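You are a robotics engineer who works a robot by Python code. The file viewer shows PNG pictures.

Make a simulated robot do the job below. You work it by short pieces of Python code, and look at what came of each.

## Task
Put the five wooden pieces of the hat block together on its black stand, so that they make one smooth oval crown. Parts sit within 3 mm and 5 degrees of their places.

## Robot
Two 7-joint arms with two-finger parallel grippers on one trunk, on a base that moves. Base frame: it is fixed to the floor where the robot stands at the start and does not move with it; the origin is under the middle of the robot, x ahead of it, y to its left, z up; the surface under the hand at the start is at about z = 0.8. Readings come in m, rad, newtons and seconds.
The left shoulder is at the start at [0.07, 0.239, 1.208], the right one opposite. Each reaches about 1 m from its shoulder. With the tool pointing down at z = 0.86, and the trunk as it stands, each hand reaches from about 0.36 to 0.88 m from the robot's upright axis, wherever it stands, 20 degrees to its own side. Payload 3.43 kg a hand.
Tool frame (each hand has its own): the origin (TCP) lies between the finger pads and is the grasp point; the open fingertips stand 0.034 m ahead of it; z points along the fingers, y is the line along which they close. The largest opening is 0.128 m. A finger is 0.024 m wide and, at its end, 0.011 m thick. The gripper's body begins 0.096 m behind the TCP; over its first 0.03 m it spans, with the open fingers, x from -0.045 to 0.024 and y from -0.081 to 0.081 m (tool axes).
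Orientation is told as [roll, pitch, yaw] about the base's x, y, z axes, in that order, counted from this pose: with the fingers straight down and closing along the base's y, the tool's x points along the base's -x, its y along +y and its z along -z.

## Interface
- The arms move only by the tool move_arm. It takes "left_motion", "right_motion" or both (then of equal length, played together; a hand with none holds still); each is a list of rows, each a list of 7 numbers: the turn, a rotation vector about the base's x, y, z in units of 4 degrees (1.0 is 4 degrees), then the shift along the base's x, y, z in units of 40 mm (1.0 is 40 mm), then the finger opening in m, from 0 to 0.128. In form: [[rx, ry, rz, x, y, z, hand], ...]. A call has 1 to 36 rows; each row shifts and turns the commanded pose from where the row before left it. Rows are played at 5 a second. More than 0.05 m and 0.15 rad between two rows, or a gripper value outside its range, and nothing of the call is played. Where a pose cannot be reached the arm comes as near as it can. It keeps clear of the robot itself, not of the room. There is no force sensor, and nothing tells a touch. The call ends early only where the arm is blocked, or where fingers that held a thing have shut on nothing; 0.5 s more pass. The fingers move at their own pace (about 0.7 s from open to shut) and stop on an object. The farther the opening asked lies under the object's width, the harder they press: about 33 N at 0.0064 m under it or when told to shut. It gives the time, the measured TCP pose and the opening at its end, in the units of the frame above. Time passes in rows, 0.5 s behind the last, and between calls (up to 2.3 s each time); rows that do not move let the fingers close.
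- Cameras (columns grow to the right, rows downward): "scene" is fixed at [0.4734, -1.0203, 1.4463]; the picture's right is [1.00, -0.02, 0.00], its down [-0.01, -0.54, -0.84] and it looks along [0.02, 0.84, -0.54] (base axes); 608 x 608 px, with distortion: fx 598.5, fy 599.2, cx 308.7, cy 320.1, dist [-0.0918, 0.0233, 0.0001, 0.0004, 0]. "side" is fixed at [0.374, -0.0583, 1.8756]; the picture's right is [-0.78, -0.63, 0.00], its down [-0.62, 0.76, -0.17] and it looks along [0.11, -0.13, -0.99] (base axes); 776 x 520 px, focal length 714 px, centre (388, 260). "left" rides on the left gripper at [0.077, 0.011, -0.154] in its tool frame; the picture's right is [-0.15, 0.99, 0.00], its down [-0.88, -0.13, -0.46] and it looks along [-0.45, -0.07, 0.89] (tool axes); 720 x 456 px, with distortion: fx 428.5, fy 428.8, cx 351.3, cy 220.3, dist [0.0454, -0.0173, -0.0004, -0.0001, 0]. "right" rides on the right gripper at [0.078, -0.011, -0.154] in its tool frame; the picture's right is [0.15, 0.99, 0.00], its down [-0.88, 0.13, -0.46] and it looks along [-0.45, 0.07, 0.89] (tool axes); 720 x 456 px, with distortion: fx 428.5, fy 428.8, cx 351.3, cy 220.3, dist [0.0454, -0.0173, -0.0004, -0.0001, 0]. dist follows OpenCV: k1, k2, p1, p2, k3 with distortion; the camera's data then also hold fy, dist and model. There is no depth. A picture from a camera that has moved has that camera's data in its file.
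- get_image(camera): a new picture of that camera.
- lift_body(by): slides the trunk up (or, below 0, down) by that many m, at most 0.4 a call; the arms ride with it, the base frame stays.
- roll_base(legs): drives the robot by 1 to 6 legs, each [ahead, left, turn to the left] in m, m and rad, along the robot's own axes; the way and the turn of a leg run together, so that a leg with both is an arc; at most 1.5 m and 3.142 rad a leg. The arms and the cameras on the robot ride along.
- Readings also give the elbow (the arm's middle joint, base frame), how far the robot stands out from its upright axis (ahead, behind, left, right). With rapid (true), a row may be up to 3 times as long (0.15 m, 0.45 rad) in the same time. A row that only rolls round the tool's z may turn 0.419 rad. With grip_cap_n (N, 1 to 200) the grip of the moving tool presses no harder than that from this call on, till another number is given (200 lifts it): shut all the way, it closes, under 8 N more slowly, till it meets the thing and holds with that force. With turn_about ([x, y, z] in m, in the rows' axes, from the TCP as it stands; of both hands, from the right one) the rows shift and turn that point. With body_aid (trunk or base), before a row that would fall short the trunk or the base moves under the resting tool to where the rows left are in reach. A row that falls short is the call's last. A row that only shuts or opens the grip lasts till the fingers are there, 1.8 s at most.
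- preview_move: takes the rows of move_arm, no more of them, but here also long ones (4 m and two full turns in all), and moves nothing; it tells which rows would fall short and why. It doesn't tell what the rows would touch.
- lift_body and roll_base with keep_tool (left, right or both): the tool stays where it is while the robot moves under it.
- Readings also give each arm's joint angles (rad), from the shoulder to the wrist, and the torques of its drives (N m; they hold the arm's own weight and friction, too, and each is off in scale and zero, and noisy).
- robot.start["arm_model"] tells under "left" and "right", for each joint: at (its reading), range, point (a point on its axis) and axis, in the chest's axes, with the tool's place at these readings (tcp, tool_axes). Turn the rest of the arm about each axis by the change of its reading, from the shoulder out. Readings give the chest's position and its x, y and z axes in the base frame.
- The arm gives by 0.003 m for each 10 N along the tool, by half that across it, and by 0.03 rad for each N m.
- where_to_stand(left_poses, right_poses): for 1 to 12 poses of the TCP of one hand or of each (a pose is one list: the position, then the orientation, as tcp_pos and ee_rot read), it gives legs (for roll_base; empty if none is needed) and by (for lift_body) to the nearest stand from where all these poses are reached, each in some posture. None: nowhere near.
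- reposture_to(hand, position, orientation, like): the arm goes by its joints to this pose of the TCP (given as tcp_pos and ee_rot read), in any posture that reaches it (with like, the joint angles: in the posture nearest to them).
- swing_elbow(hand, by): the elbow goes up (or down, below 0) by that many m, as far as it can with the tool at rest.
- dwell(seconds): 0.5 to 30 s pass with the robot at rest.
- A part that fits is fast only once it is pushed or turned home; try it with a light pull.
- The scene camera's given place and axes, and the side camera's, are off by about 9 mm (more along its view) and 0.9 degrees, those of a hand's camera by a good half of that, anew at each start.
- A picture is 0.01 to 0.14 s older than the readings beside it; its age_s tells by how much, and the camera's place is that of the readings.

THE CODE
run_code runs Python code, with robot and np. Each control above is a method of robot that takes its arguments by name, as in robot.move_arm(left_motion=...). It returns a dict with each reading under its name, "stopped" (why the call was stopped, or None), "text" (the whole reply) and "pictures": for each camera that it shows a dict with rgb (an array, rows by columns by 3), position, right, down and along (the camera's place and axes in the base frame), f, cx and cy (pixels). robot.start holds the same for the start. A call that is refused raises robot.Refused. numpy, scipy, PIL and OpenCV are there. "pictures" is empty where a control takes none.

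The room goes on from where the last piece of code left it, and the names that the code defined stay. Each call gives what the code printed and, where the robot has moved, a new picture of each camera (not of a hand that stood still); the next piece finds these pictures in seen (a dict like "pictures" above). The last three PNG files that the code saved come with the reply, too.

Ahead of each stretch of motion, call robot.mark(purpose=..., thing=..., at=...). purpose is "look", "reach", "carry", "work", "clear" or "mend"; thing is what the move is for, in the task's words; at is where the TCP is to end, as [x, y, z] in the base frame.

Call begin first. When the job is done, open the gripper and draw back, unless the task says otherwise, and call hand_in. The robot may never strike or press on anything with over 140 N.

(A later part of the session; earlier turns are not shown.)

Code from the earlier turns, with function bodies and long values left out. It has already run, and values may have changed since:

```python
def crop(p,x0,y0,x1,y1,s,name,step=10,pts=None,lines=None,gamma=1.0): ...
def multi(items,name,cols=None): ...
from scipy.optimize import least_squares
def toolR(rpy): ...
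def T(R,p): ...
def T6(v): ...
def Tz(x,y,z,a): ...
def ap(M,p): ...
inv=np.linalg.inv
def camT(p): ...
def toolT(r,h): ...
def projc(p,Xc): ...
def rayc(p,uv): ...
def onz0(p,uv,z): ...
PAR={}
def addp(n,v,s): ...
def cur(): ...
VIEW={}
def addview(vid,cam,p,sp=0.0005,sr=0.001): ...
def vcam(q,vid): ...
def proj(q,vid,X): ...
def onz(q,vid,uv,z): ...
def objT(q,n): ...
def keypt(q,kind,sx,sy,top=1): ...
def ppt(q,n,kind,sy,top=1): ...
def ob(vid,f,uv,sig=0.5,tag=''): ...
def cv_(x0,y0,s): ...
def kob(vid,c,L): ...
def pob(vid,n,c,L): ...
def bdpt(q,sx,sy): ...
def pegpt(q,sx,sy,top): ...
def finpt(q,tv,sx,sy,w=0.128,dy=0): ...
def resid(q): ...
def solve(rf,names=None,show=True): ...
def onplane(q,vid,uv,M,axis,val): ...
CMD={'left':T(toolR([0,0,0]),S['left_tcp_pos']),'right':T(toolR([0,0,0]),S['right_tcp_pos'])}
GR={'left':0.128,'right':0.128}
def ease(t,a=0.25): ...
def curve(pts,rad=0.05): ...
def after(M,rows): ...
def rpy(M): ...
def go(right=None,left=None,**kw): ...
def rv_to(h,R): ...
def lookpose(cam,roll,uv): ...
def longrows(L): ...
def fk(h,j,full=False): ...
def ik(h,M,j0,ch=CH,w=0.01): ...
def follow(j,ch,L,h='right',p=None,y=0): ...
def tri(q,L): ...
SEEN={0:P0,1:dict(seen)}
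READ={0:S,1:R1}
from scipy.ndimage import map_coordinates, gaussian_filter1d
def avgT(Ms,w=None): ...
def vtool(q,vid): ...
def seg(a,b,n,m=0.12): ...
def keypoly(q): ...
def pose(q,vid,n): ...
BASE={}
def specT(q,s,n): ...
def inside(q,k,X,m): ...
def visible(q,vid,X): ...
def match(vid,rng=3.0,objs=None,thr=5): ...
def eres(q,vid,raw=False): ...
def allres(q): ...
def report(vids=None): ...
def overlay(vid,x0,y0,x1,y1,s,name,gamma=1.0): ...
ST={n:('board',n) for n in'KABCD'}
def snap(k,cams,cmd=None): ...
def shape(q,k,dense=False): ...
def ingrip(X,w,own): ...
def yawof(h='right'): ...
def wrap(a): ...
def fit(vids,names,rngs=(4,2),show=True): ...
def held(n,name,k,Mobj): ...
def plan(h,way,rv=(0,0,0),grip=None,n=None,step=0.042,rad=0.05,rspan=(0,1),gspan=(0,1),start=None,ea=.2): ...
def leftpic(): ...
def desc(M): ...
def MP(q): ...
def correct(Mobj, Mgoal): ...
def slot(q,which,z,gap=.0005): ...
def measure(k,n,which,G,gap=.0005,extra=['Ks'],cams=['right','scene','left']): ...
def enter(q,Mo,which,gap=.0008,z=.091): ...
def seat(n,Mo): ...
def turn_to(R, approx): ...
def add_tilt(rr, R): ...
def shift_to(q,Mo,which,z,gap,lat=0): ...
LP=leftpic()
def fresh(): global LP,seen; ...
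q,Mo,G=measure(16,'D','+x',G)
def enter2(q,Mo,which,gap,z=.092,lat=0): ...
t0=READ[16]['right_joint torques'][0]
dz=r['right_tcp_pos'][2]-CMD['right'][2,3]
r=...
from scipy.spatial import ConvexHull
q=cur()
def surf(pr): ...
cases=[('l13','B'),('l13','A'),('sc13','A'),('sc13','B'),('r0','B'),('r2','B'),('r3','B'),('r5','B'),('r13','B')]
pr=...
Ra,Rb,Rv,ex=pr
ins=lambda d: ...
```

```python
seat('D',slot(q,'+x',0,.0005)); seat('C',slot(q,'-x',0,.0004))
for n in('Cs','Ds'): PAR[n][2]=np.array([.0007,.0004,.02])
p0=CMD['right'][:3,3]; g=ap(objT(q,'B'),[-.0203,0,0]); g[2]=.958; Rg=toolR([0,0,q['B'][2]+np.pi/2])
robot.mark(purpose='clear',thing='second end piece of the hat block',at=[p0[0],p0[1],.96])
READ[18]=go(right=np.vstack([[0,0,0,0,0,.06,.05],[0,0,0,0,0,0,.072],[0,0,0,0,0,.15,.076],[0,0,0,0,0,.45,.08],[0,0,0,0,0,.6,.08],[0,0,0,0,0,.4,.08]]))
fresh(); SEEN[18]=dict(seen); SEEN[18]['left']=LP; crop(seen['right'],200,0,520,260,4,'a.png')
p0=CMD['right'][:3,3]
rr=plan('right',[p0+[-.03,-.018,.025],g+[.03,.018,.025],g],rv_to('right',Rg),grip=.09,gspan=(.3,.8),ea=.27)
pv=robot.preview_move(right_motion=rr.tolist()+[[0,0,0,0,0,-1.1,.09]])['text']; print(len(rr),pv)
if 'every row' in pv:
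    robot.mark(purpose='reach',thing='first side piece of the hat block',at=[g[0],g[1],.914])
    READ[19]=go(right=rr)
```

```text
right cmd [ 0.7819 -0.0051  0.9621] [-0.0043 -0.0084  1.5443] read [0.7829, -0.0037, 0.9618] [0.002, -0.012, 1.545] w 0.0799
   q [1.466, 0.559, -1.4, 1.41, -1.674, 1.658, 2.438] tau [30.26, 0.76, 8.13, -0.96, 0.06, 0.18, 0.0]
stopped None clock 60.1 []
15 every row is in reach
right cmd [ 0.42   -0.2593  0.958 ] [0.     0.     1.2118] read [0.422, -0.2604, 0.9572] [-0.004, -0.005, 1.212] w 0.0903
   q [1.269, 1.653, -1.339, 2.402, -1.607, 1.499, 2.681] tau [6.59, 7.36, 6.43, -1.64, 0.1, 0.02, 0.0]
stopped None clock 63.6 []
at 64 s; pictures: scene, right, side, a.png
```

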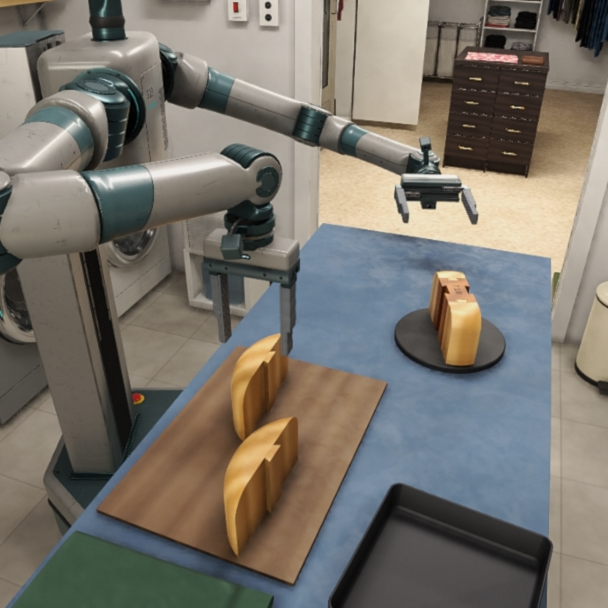

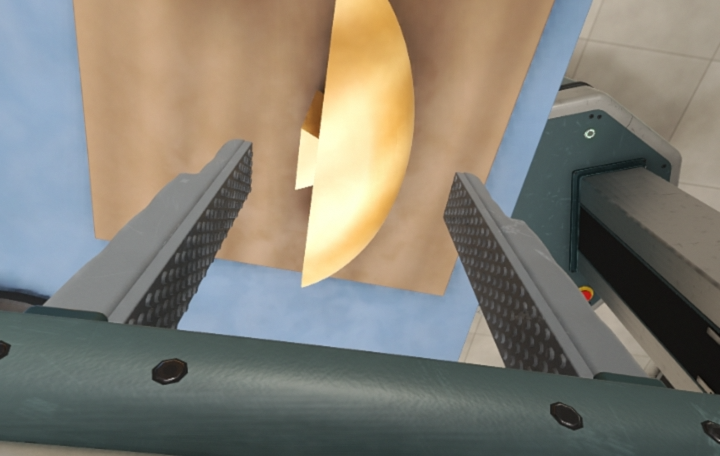

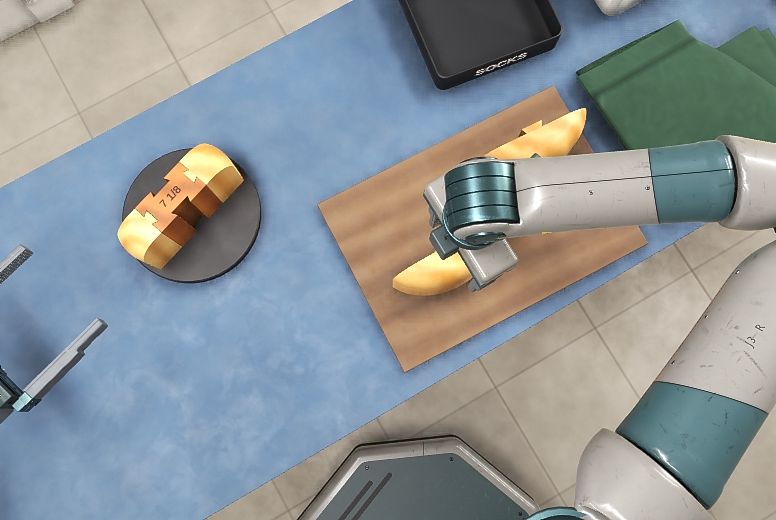

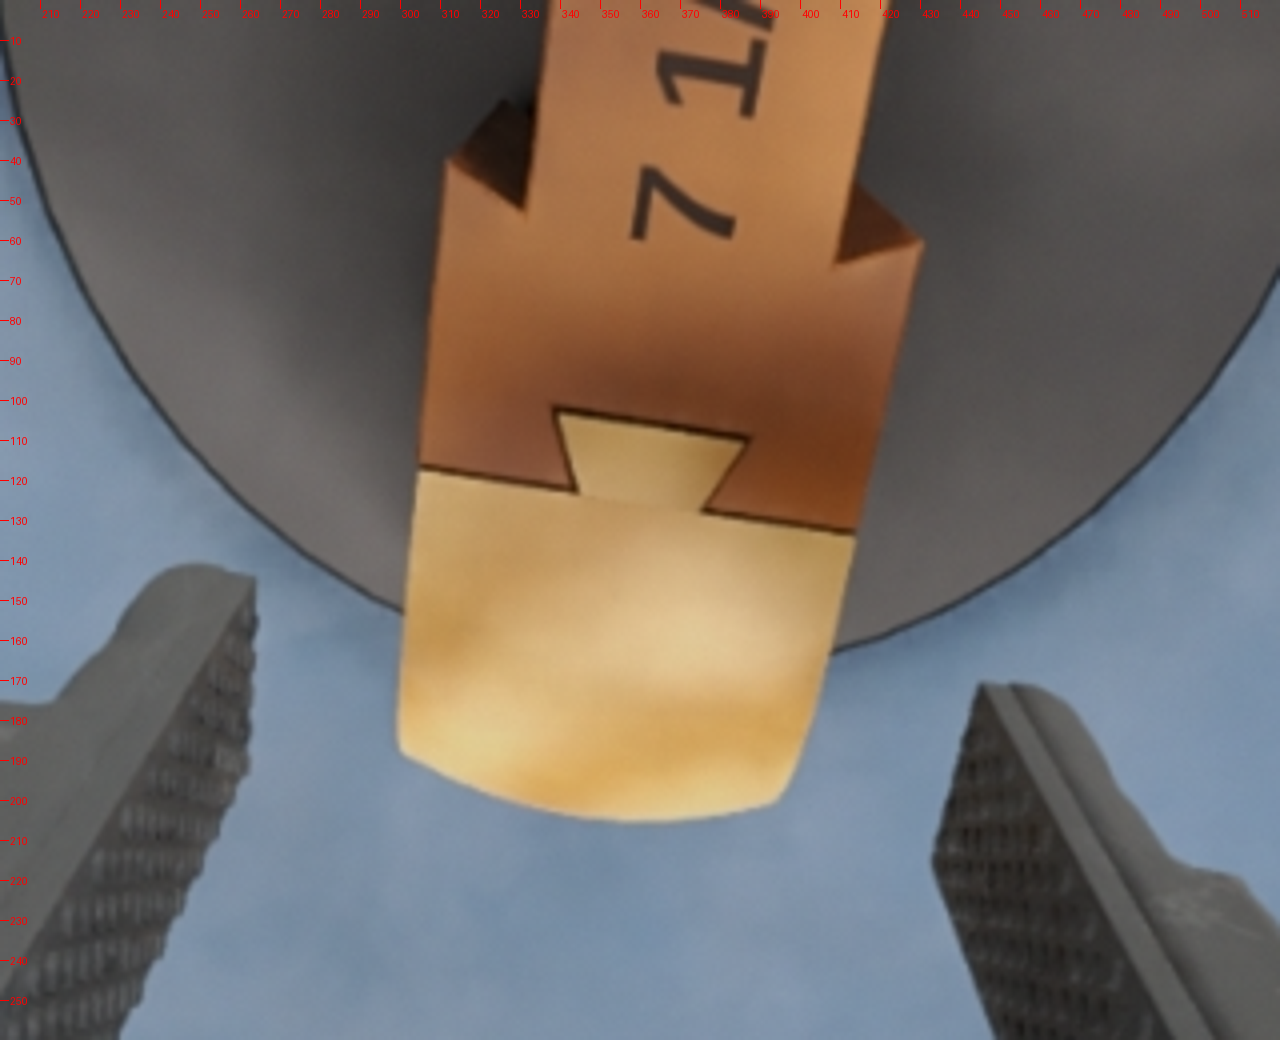

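```python
shape0=shape; SH2={}
def shape(q,k,dense=False):
    E,ids=shape0(q,k,dense)
    if k not in'SE': return E,ids
    ck=(k,dense)+tuple(np.r_[q['dome'],q['t'+k],q['H']])
    if ck in SH2: return SH2[ck]
    if len(SH2)>200: SH2.clear()
    a,b=q['dome']; H=q['H'][0]
    def cur_(ph,s):
        aa=a-Ra*(1-np.cos(ph)); bb=b-Rb*(1-np.cos(ph)); z=H-Rv+Rv*np.sin(ph); w=.026 if k=='S' else q['tE'][3]; l=aa*np.sqrt(1-(w/bb)**2)
        return np.c_[0*l,s*l,z] if k=='S' else np.c_[.045-l,0*l+s*w,z]
    ph=np.linspace(0,np.pi/2,48) if dense else np.linspace(.1,1.5,12)
    for s in(-1,1):
        X=cur_(ph,s); t=cur_(ph+1e-4,s)-X; t/=np.linalg.norm(t,axis=1)[:,None]
        E=np.vstack([E,np.c_[X,t]]); ids=np.r_[ids,[100+s]*len(ph)]
    SH2[ck]=(E,ids); return E,ids
inside0=inside
def inside(q,k,X,m):
    if k not in('S','E'): return inside0(q,k,X,m)
    x,y,z=X[...,0],X[...,1],X[...,2]; H=q['H'][0]; ay=np.abs(y); t=q['t'+k]; a,b=q['dome']
    e=1-np.sqrt(np.clip(1-(np.clip(z-H+Rv,0,1)/Rv)**2,0,1)); aa=a-Ra*e+m; bb=b-Rb*e+m
    tong=(x>-.001)&(x<t[2]+m)&(ay<t[0]+x*(t[1]-t[0])/t[2]+m)
    body=(x<m)&(((x-.026)/bb)**2+(y/aa)**2<1) if k=='S' else (x<m)&(ay<t[3]+m)&(((x-.045)/aa)**2+(y/bb)**2<1)
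    return (z>-m)&(z<H+m)&(tong|body)
fresh(); SEEN[19]=dict(seen); SEEN[19]['left']=LP
snap(18,['right']); snap(19,['right','scene','side','left']); VIEW['si19']['skip']=('A','B')
fit(['r18','r19','sc19','si19','l19'],['Ks','Cs','Ds','v_r18','v_r19','v_l19'],(5,2))
q=cur()
for n,w in(('C','-x'),('D','+x')): print(n,desc(inv(slot(q,w,0,0))@specT(q,ST[n],n)))
M=vtool(q,'r19'); print('tool',M[:3,3],rpy(M),'in B',ap(inv(objT(q,'B')),M[:3,3]))
overlay('r19',230,0,480,300,4,'a.png'); overlay('l19',270,110,450,340,5,'b.png')
if len(VIEW['r19']['m'].get('B',[]))>40:
    g=ap(objT(q,'B'),[-.0203,0,0]); g[:2]-=.7*(M[:2,3]-CMD['right'][:2,3]); g[2]=.913
    rr=np.vstack([plan('right',[g],grip=.074,n=5,gspan=(.4,1)),[0,0,0,0,0,0,.067],[0,0,0,0,0,0,.061],[0,0,0,0,0,0,.044]])
    READ[20]=go(right=rr)
```

```text
rms 0.569069148589148
Ks [ 0.7819 -0.0712  1.544 ] +- [0.0001 0.0001 0.0014]
Cs [ 0.7808 -0.1162  1.5369] +- [0.0002 0.0003 0.0054]
Ds [ 0.7829 -0.026  -1.5996] +- [0.0001 0.0002 0.0026]
v_r18 [-0.0001 -0.0007 -0.0002  0.0003  0.0001  0.0003] +- [0.0002 0.0001 0.0002 0.0007 0.0008 0.0007]
v_r19 [-0.001   0.0003  0.0004 -0.0007 -0.0003 -0.0009] +- [0.0002 0.     0.0003 0.0007 0.0007 0.0006]
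v_l19 [ 0.0007  0.0002 -0.0007  0.0003  0.0006 -0.0009] +- [0.0002 0.0001 0.0002 0.0003 0.0005 0.0005]
rms 0.37460895557058815
r18 {'K': (53, 0.12), 'D': (27, 0.15), 'P': (9, 0.07)}
r19 {'B': (64, 0.09), 'bd': (27, 0.26)}
sc19 {'K': (24, 0.07), 'A': (104, 0.12), 'B': (91, 0.11), 'C': (42, 0.11), 'D': (10, 0.37), 'P': (42, 0.31), 'bd': (88, 0.09)}
si19 {'K': (82, 0.06), 'C': (35, 0.09), 'D': (36, 0.09), 'P': (39, 0.2), 'bd': (98, 0.19)}
l19 {'K': (43, 0.06), 'A': (57, 0.1), 'B': (84, 0.12), 'C': (3, 0.15), 'D': (50, 0.08), 'P': (43, 0.15), 'bd': (54, 0.3)}
C [-0.18 -0.13  0.  ] mm  rpy [ 0.    0.   -0.41] deg
D [-0.33 -0.15  0.  ] mm  rpy [ 0.    0.   -0.12] deg
tool [ 0.4224 -0.2597  0.957 ] [-0.0023 -0.0057  1.2134] in B [-0.018   0.0005  0.1493]
right cmd [ 0.4184 -0.2591  0.913 ] [0.     0.     1.2118] read [0.421, -0.2567, 0.9134] [0.0, -0.007, 1.212] w 0.0572
   q [1.183, 1.641, -1.41, 2.391, -1.719, 1.391, 2.695] tau [6.72, 8.74, 5.93, -0.74, -0.09, -0.06, 0.0]
stopped None clock 65.6 []
at 66 s; pictures: scene, right, side, a.png, b.png
```

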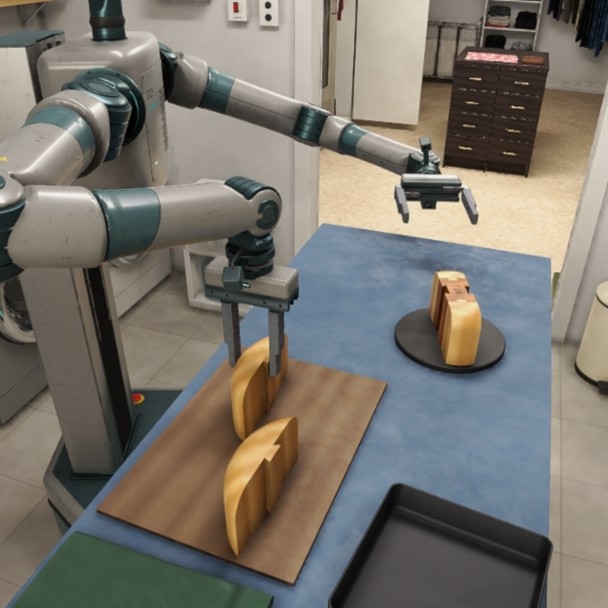

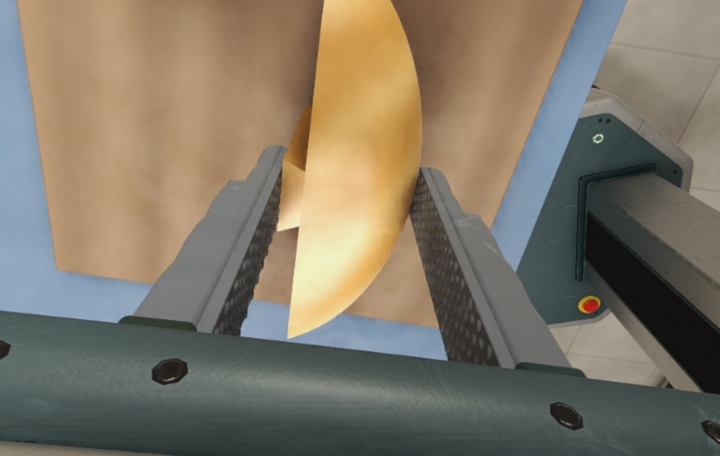

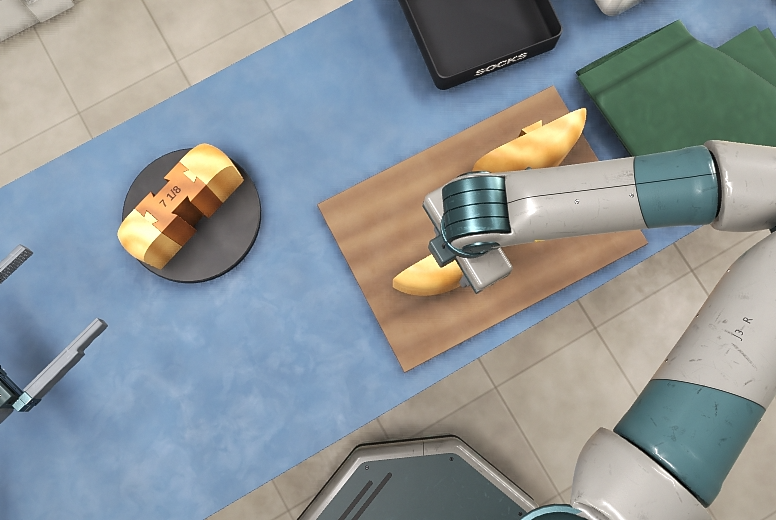

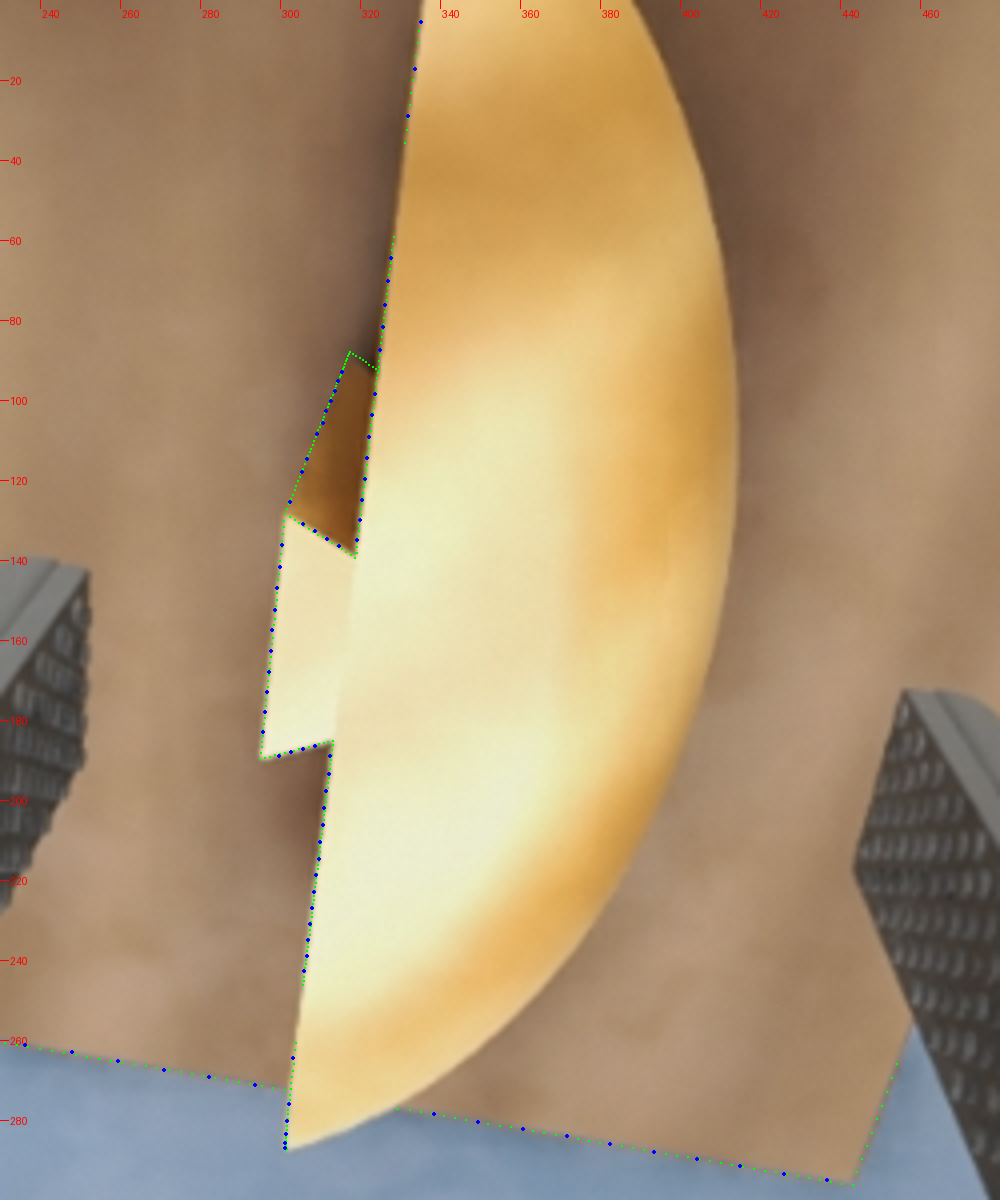

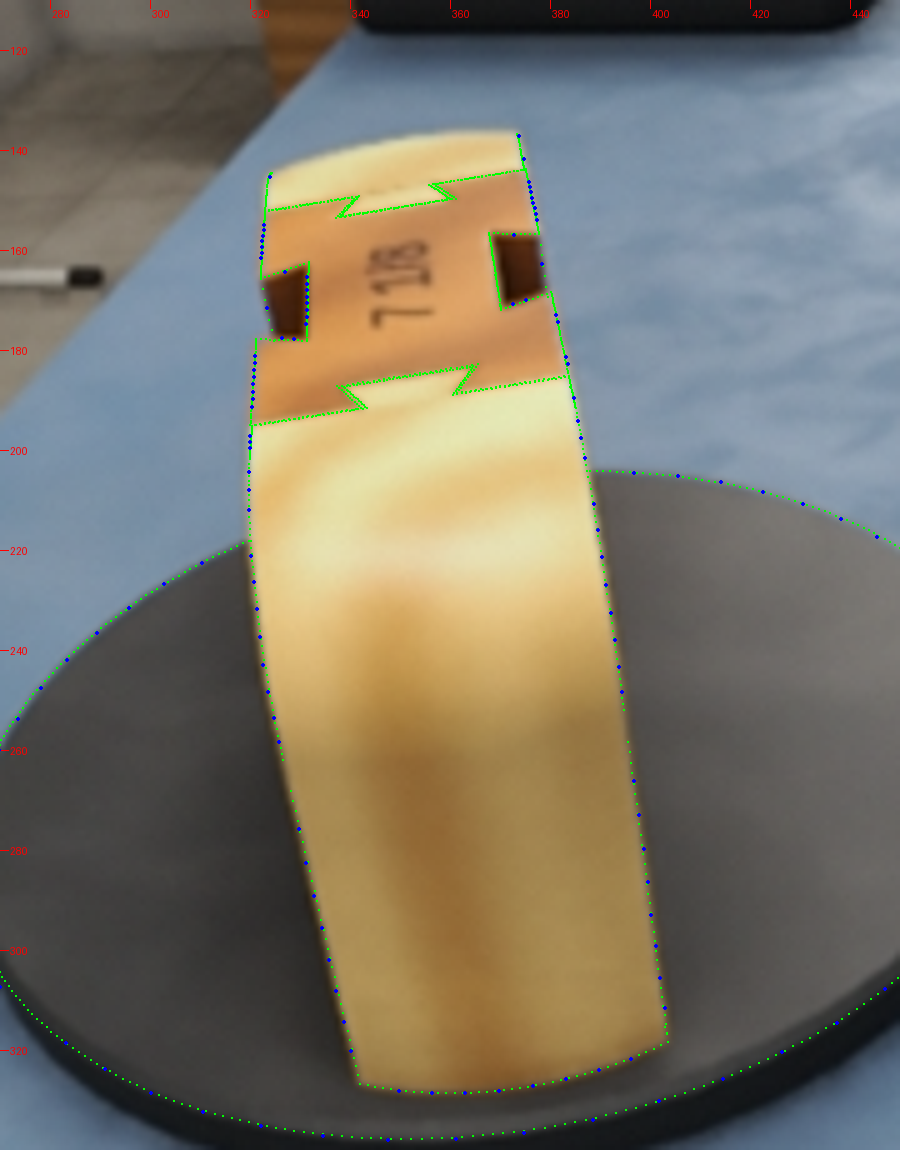

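```python
fresh(); SEEN[20]=dict(seen); SEEN[20]['left']=LP; held('B','Bh',20,objT(q,'B')); snap(20,['right','scene','left'])
fit(['r20','sc20','l20'],['Bh','v_r20','v_l20'],(7,3,2))
q=cur(); G=BASE['Bh']@T6(q['Bh']); print(G); print('moved',desc(inv(objT(q,'B'))@pose(q,'r20','B')))
Mt=slot(q,'+y',.108,.001)@inv(G); pt=Mt[:3,3]-[.001,.0005,0]; p0=CMD['right'][:3,3]; print(pt,rpy(Mt))
if np.abs(rpy(Mt)[:2]).max()<.03:
    rr=plan('right',[p0+[0,0,.06],[pt[0]-.10,pt[1]-.06,pt[2]+.025],pt+[0,0,.022],pt],rv_to('right',Mt[:3,:3]),rad=[.04,.05,.02],rspan=(.15,.85),step=.033,ea=.3)
    rr=np.vstack([rr,[0,0,0,0,0,0,GR['right']]])
    robot.mark(purpose='carry',thing='first side piece of the hat block',at=(pt-[0,0,.079]).tolist())
    READ[21]=go(right=rr); fresh()
    q,Mo,G=measure(21,'B','+y',G)
    overlay('r21',200,0,480,350,3,'a.png'); overlay('l21',270,10,500,340,4,'b.png')
```

```text
rms 0.7212771212014496
rms 0.39141119393296325
Bh [-0.0016 -0.0022  0.0011 -0.0071 -0.0039 -0.0011] +- [0.0002 0.0004 0.0004 0.0031 0.0016 0.0006]
v_r20 [ 0.0008  0.0005  0.0014 -0.0014  0.0002  0.    ] +- [0.0003 0.0001 0.0003 0.0007 0.0007 0.0007]
v_l20 [ 0.0006  0.0001 -0.0006 -0.001   0.0006 -0.0008] +- [0.0002 0.0001 0.0002 0.0003 0.0005 0.0005]
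rms 0.3812747739985065
r20 {'B': (56, 0.06), 'bd': (29, 0.26)}
sc20 {'K': (25, 0.07), 'A': (101, 0.11), 'B': (63, 0.14), 'C': (42, 0.11), 'D': (10, 0.4), 'P': (42, 0.3), 'bd': (84, 0.1)}
l20 {'K': (41, 0.07), 'A': (58, 0.08), 'B': (64, 0.12), 'C': (3, 0.18), 'D': (50, 0.07), 'P': (42, 0.09), 'bd': (53, 0.31)}
[[ 0.0011 -1.     -0.0071  0.0019]
 [-1.     -0.0011  0.0039 -0.0203]
 [-0.0039  0.0071 -1.      0.1042]
 [ 0.      0.      0.      1.    ]]
moved [-0.02  0.28  0.09] mm  rpy [ 0.03 -0.13 -0.04] deg
[ 0.7341 -0.0693  1.026 ] [ 0.0039 -0.0071  1.5452]
right cmd [ 0.7341 -0.0693  1.026 ] [ 0.0039 -0.0071  1.5452] read [0.7353, -0.0676, 1.0268] [0.002, -0.011, 1.543] w 0.0572
   q [1.522, 0.737, -1.335, 1.604, -1.595, 1.765, 2.461] tau [28.95, 1.41, 9.3, -1.35, -0.09, 0.01, 0.02]
stopped None clock 70.0 []
rms 0.566940094140145
rms 0.33650786225101137
rms 0.32483034229796565
r21 {'K': (31, 0.07), 'B': (52, 0.07), 'C': (5, 0.13), 'P': (19, 0.15), 'bd': (10, 0.05)}
sc21 {'K': (16, 0.08), 'A': (102, 0.12), 'B': (42, 0.12), 'C': (40, 0.11), 'D': (3, 0.31), 'P': (38, 0.28), 'bd': (96, 0.1)}
l21 {'K': (29, 0.08), 'A': (52, 0.1), 'B': (42, 0.08), 'C': (1, 0.25), 'D': (46, 0.07), 'P': (40, 0.14), 'bd': (62, 0.23)}
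slip [ 0.0004  0.0004 -0.0007  0.0015 -0.0053  0.0004]
key [-0.08 -0.24  0.  ] mm  rpy [ 0.    0.   -0.18] deg
in slot [ -0.21   1.31 108.08] mm  rpy [ 0.34 -0.32 -0.11] deg
tool [ 0.7354 -0.0685  1.0268] [ 0.0036 -0.0114  1.5424]
at 70 s; pictures: scene, right, side, a.png, b.png
```

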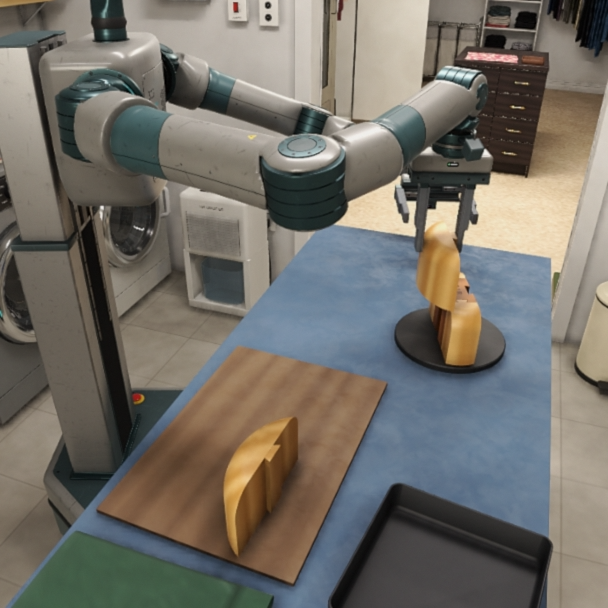

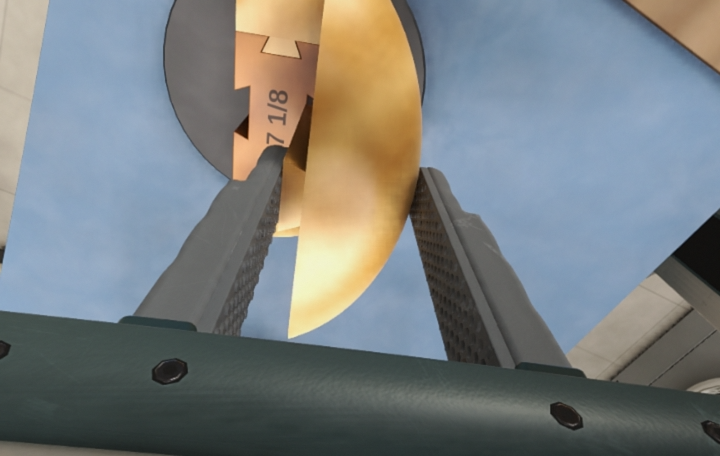

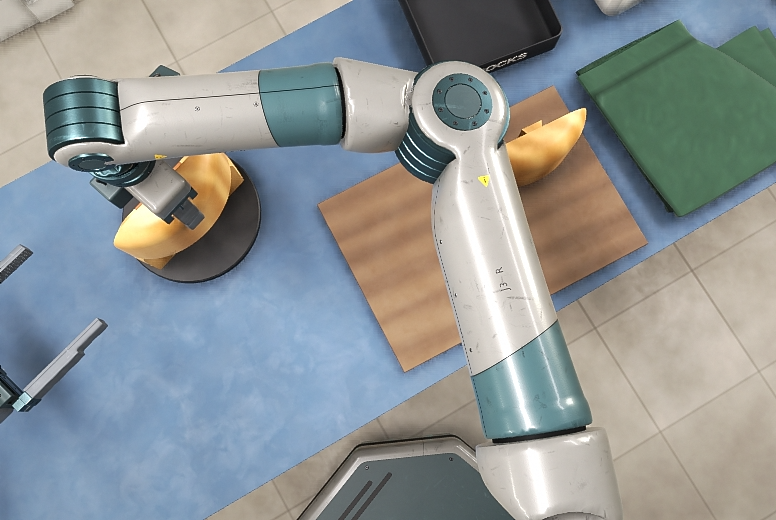

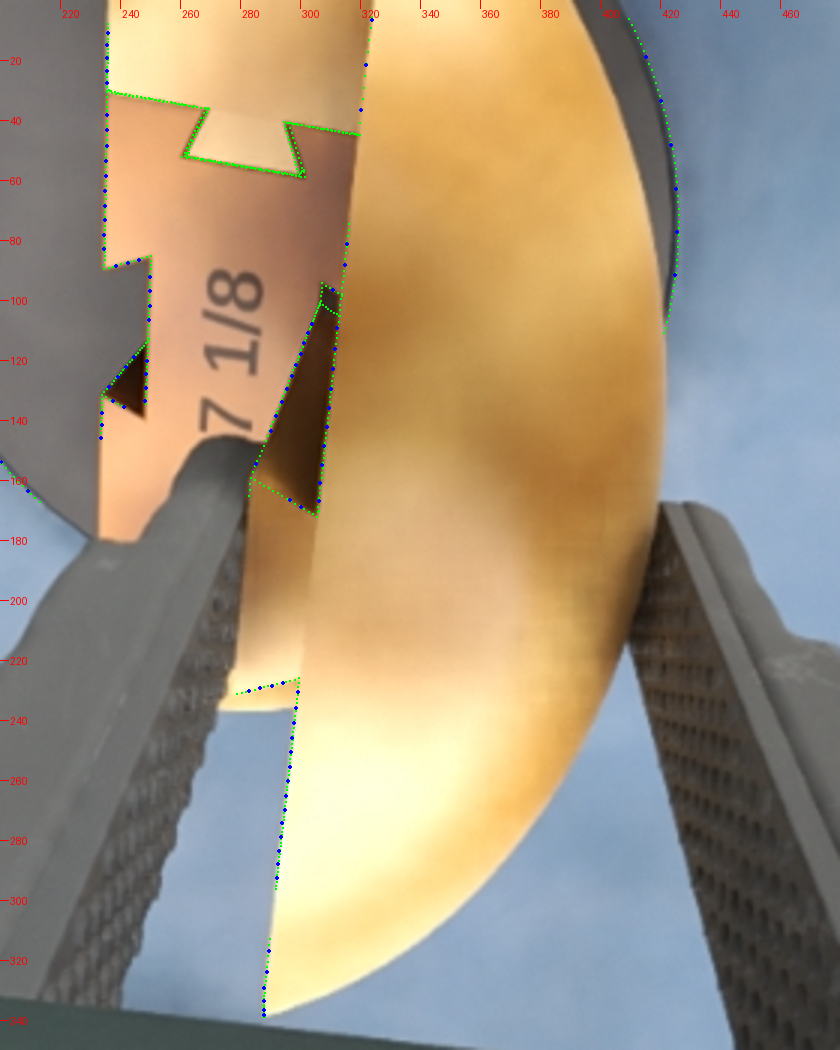

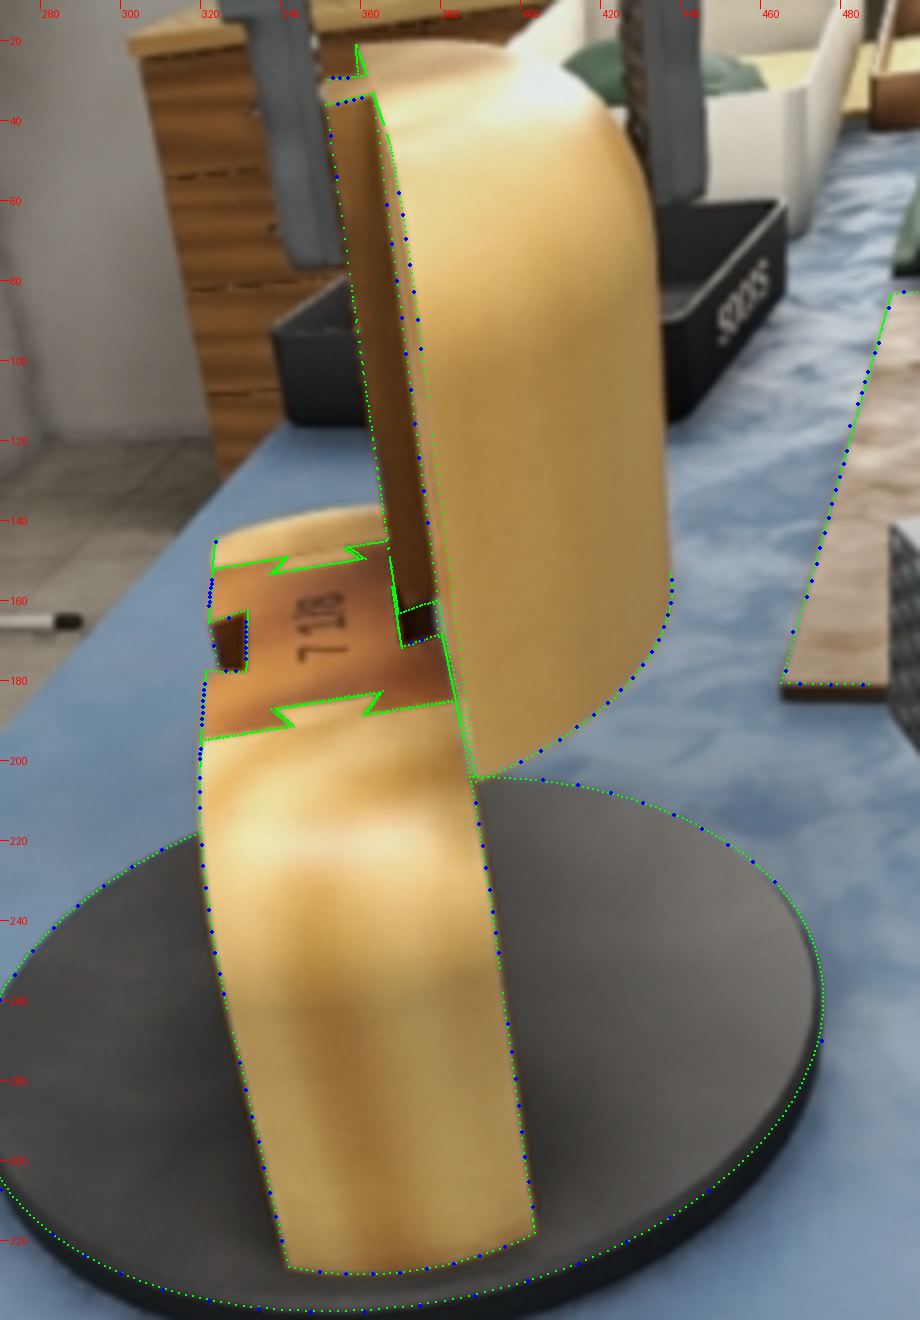

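```python
READ[22]=go(right=plan('right',[shift_to(q,Mo,'+y',.1028,.0008)],n=3)); fresh()
q,Mo,G=measure(22,'B','+y',G)
overlay('r22',230,20,350,180,7,'a.png'); crop(LP,340,120,420,220,10,'b.png')
```

```text
right cmd [ 0.7334 -0.0706  1.0207] [ 0.0039 -0.0071  1.5452] read [0.7365, -0.069, 1.0211] [0.004, -0.011, 1.543] w 0.0572
   q [1.515, 0.74, -1.337, 1.606, -1.6, 1.756, 2.457] tau [29.02, 1.52, 9.23, -1.41, -0.08, 0.06, -0.07]
stopped None clock 70.8 []
rms 0.5704627964854968
rms 0.34978602265408226
rms 0.33208129179038043
r22 {'K': (25, 0.03), 'B': (62, 0.07), 'C': (5, 0.1), 'P': (17, 0.21), 'bd': (9, 0.02)}
sc22 {'K': (15, 0.05), 'A': (100, 0.12), 'B': (42, 0.09), 'C': (39, 0.11), 'D': (2, 0.3), 'P': (38, 0.29), 'bd': (96, 0.1)}
l22 {'K': (29, 0.05), 'A': (52, 0.11), 'B': (42, 0.18), 'C': (1, 0.34), 'D': (45, 0.07), 'P': (40, 0.11), 'bd': (60, 0.24)}
slip [ 0.      0.0001  0.0001  0.0014 -0.0005  0.0004]
key [ 0.19 -0.25  0.  ] mm  rpy [ 0.    0.   -0.23] deg
in slot [  0.1    0.11 102.83] mm  rpy [ 0.43 -0.38 -0.01] deg
tool [ 0.7356 -0.0696  1.0214] [ 0.0032 -0.0117  1.5429]
at 71 s; pictures: scene, right, side, a.png, b.png
```

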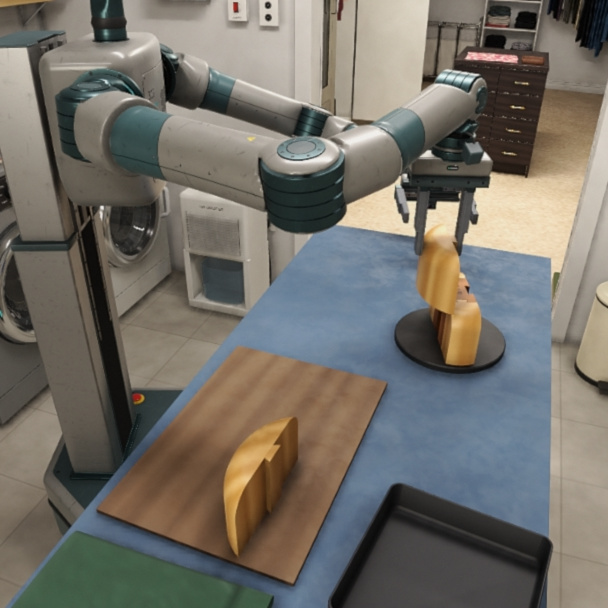

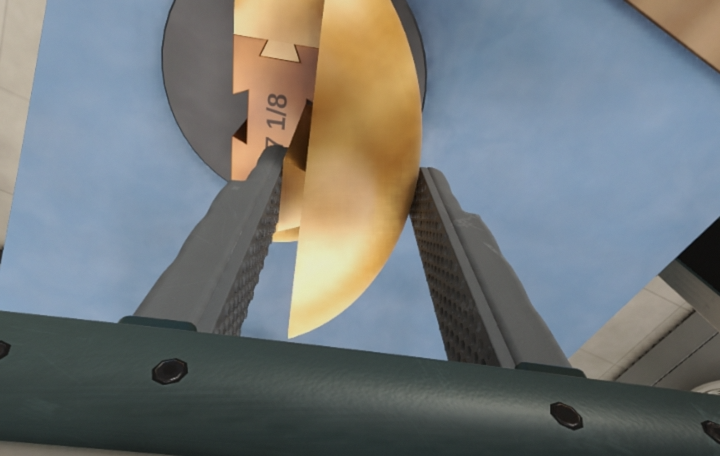

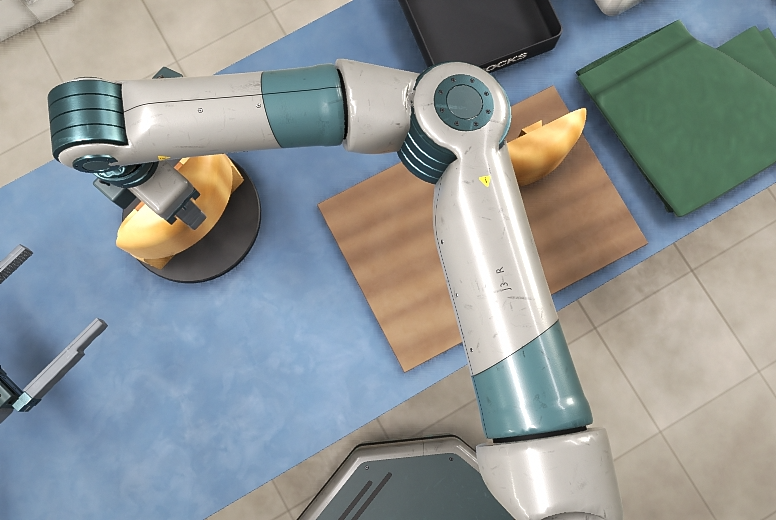

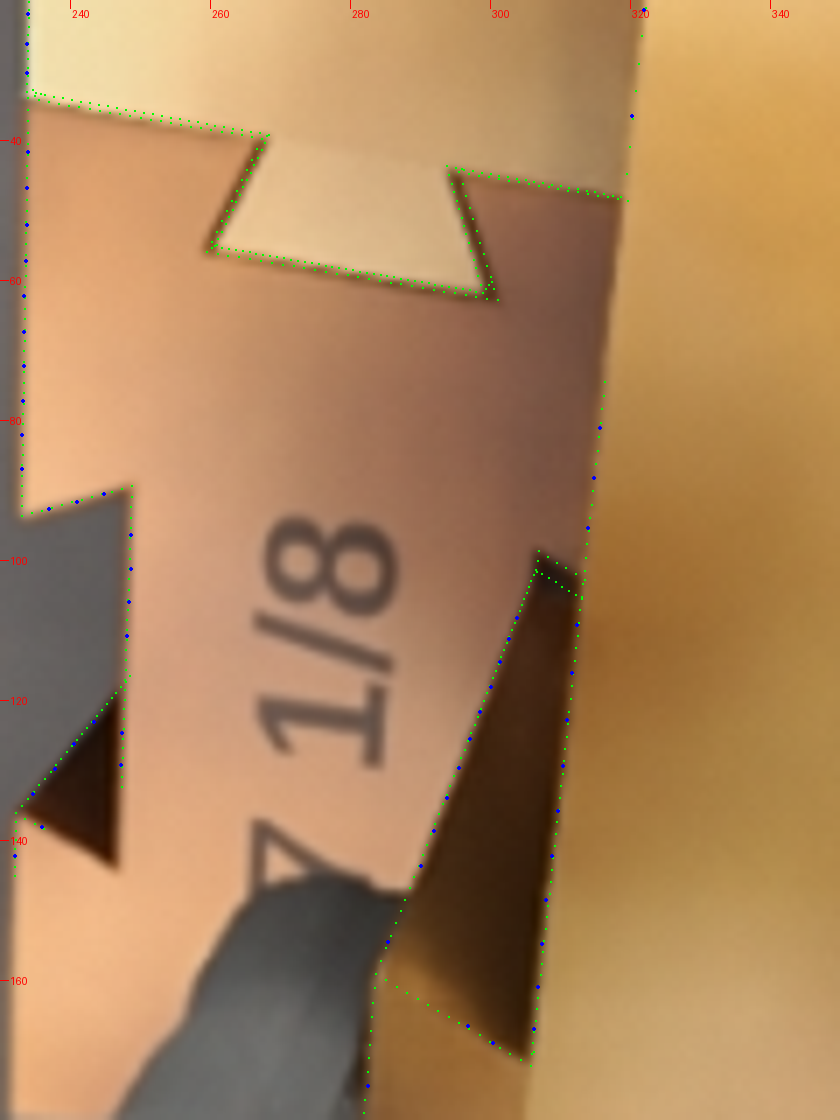

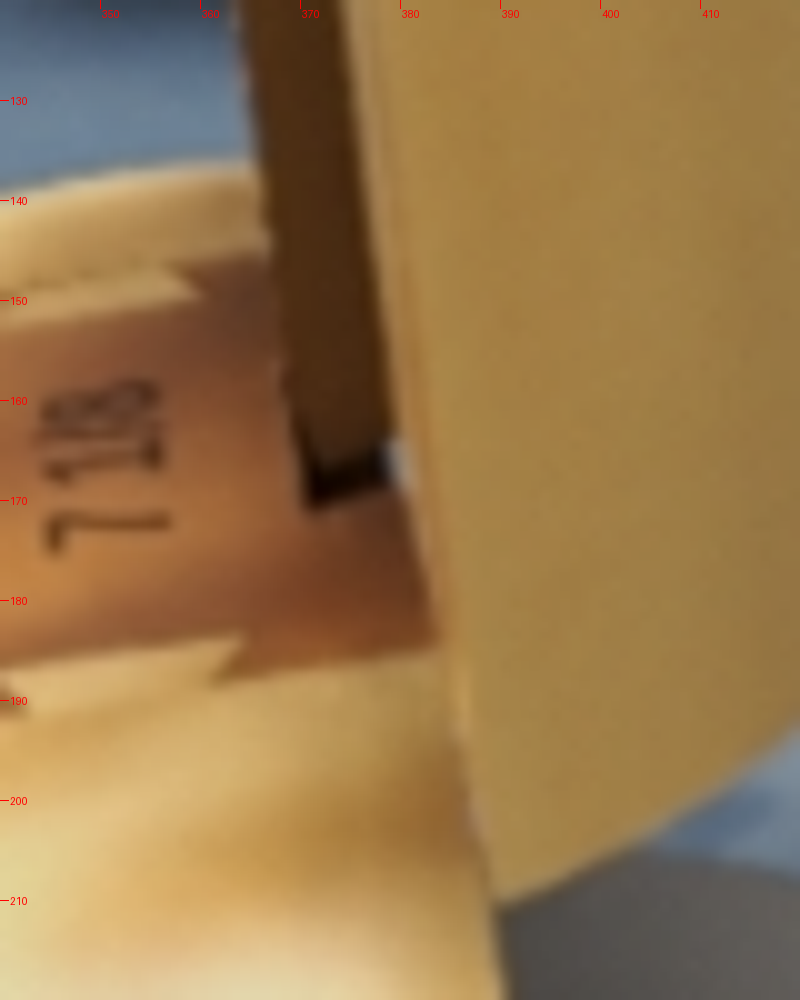

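```python
t0=READ[22]['right_joint torques'][0]
r=enter2(q,Mo,'+y',.0011,z=.094); dz=r['right_tcp_pos'][2]-CMD['right'][2,3]; print(dz)
ztip=ap(inv(G),[0,-.0286,.034])[2]; print('tip on piece',ztip)
if dz<.003 and r['right_joint torques'][0]>t0-2.5:
    r=go(right=plan('right',[CMD['right'][:3,3]+[.0006,.0003,-(.094-(.1013-ztip))]],n=10))
READ[23]=r; fresh(); crop(LP,260,60,500,350,4,'a.png')
```

```text
right cmd [ 0.7322 -0.0707  1.0119] [ 0.0039 -0.0071  1.5452] read [0.7343, -0.0712, 1.0126] [0.002, -0.017, 1.544] w 0.0572
   q [1.499, 0.749, -1.339, 1.614, -1.609, 1.742, 2.456] tau [28.36, 1.6, 8.78, -1.7, -0.14, 0.45, -0.03]
stopped None clock 72.3 []
0.0006790991948197878
tip on piece 0.07076274936792895
right cmd [ 0.7328 -0.0704  0.9485] [ 0.0039 -0.0071  1.5452] read [0.7345, -0.0703, 0.9503] [0.001, -0.014, 1.545] w 0.0571
   q [1.41, 0.75, -1.367, 1.618, -1.677, 1.656, 2.447] tau [27.86, 3.08, 8.56, -1.77, -0.34, 0.44, 0.01]
stopped None clock 74.5 []
at 75 s; pictures: scene, right, side, a.png
```

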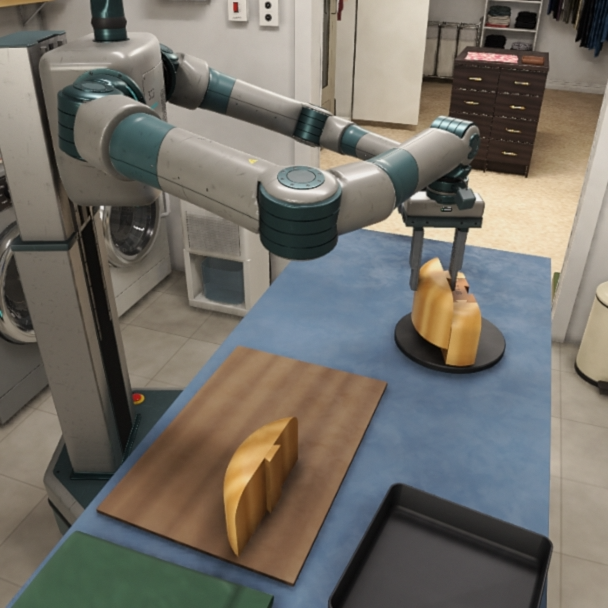

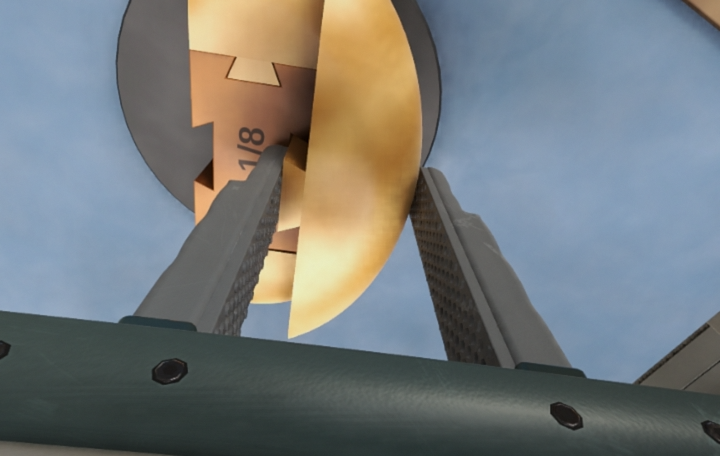

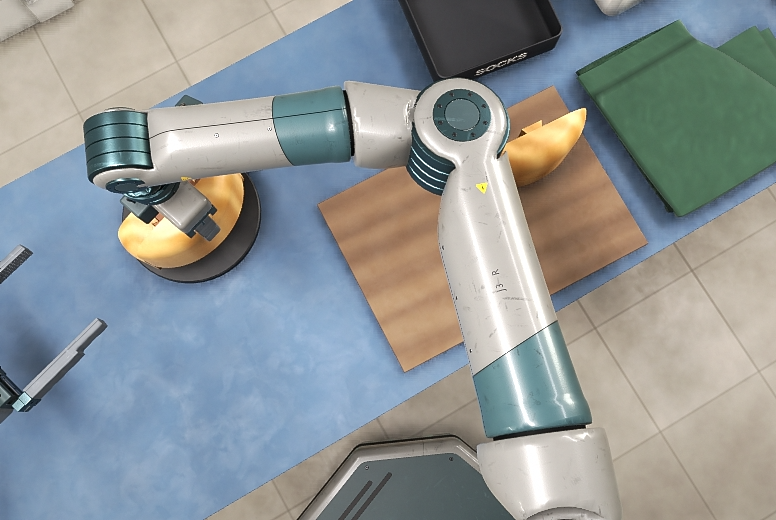

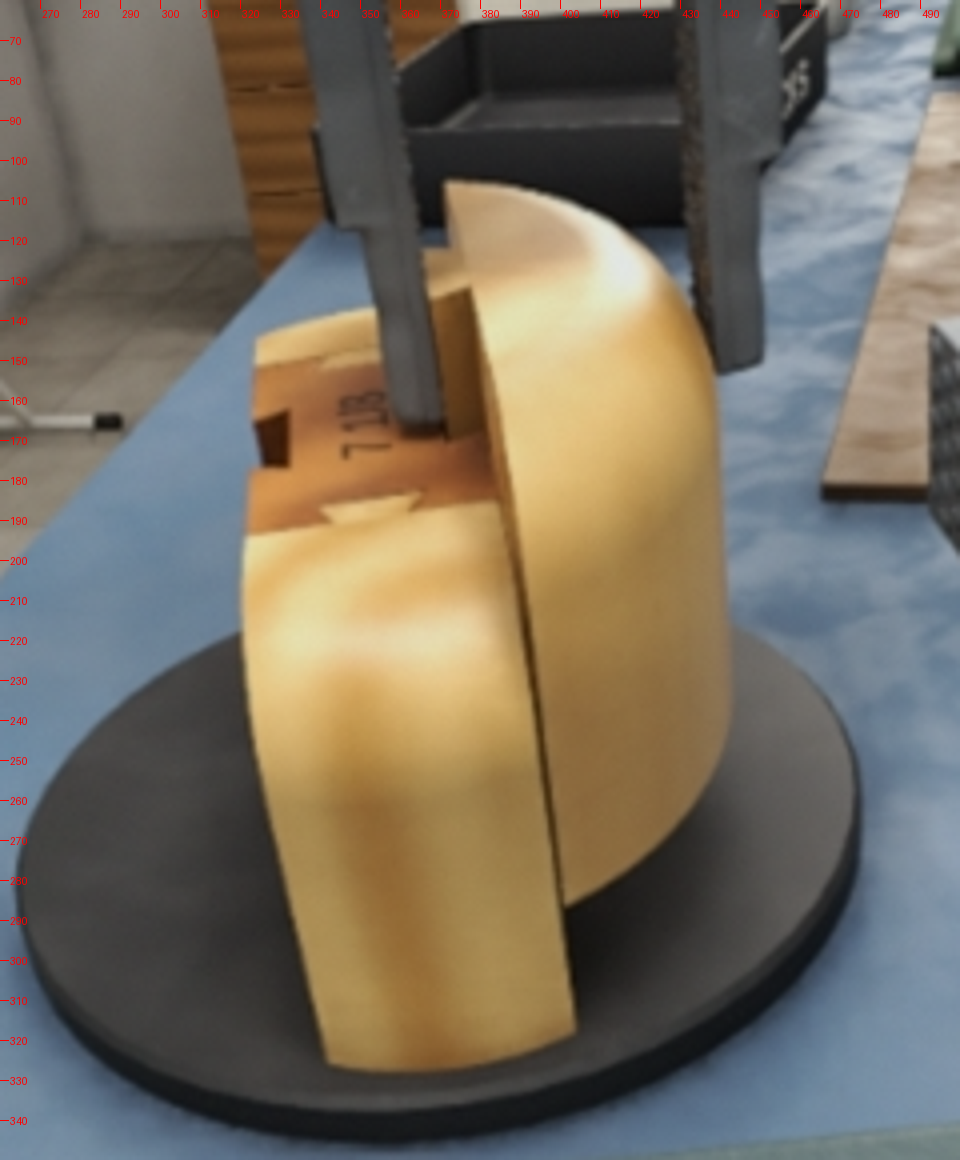

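```python
p0=CMD['right'][:3,3]
robot.mark(purpose='clear',thing='first side piece of the hat block',at=[p0[0],p0[1],.947])
READ[24]=go(right=[[0,0,0,.015,0,-.035,.053],[0,0,0,0,0,0,.0565],[0,0,0,0,0,0,.060],[0,0,0,0,0,0,.068]]); fresh(); crop(LP,260,60,500,350,4,'a.png')
```

```text
right cmd [ 0.7334 -0.0704  0.9471] [ 0.0039 -0.0071  1.5452] read [0.7341, -0.0715, 0.9476] [0.005, -0.016, 1.544] w 0.0681
   q [1.407, 0.749, -1.367, 1.613, -1.677, 1.656, 2.443] tau [25.9, 1.26, 7.79, -1.17, 0.02, -0.22, -0.02]
stopped None clock 76.0 []
at 76 s; pictures: scene, right, side, a.png
```

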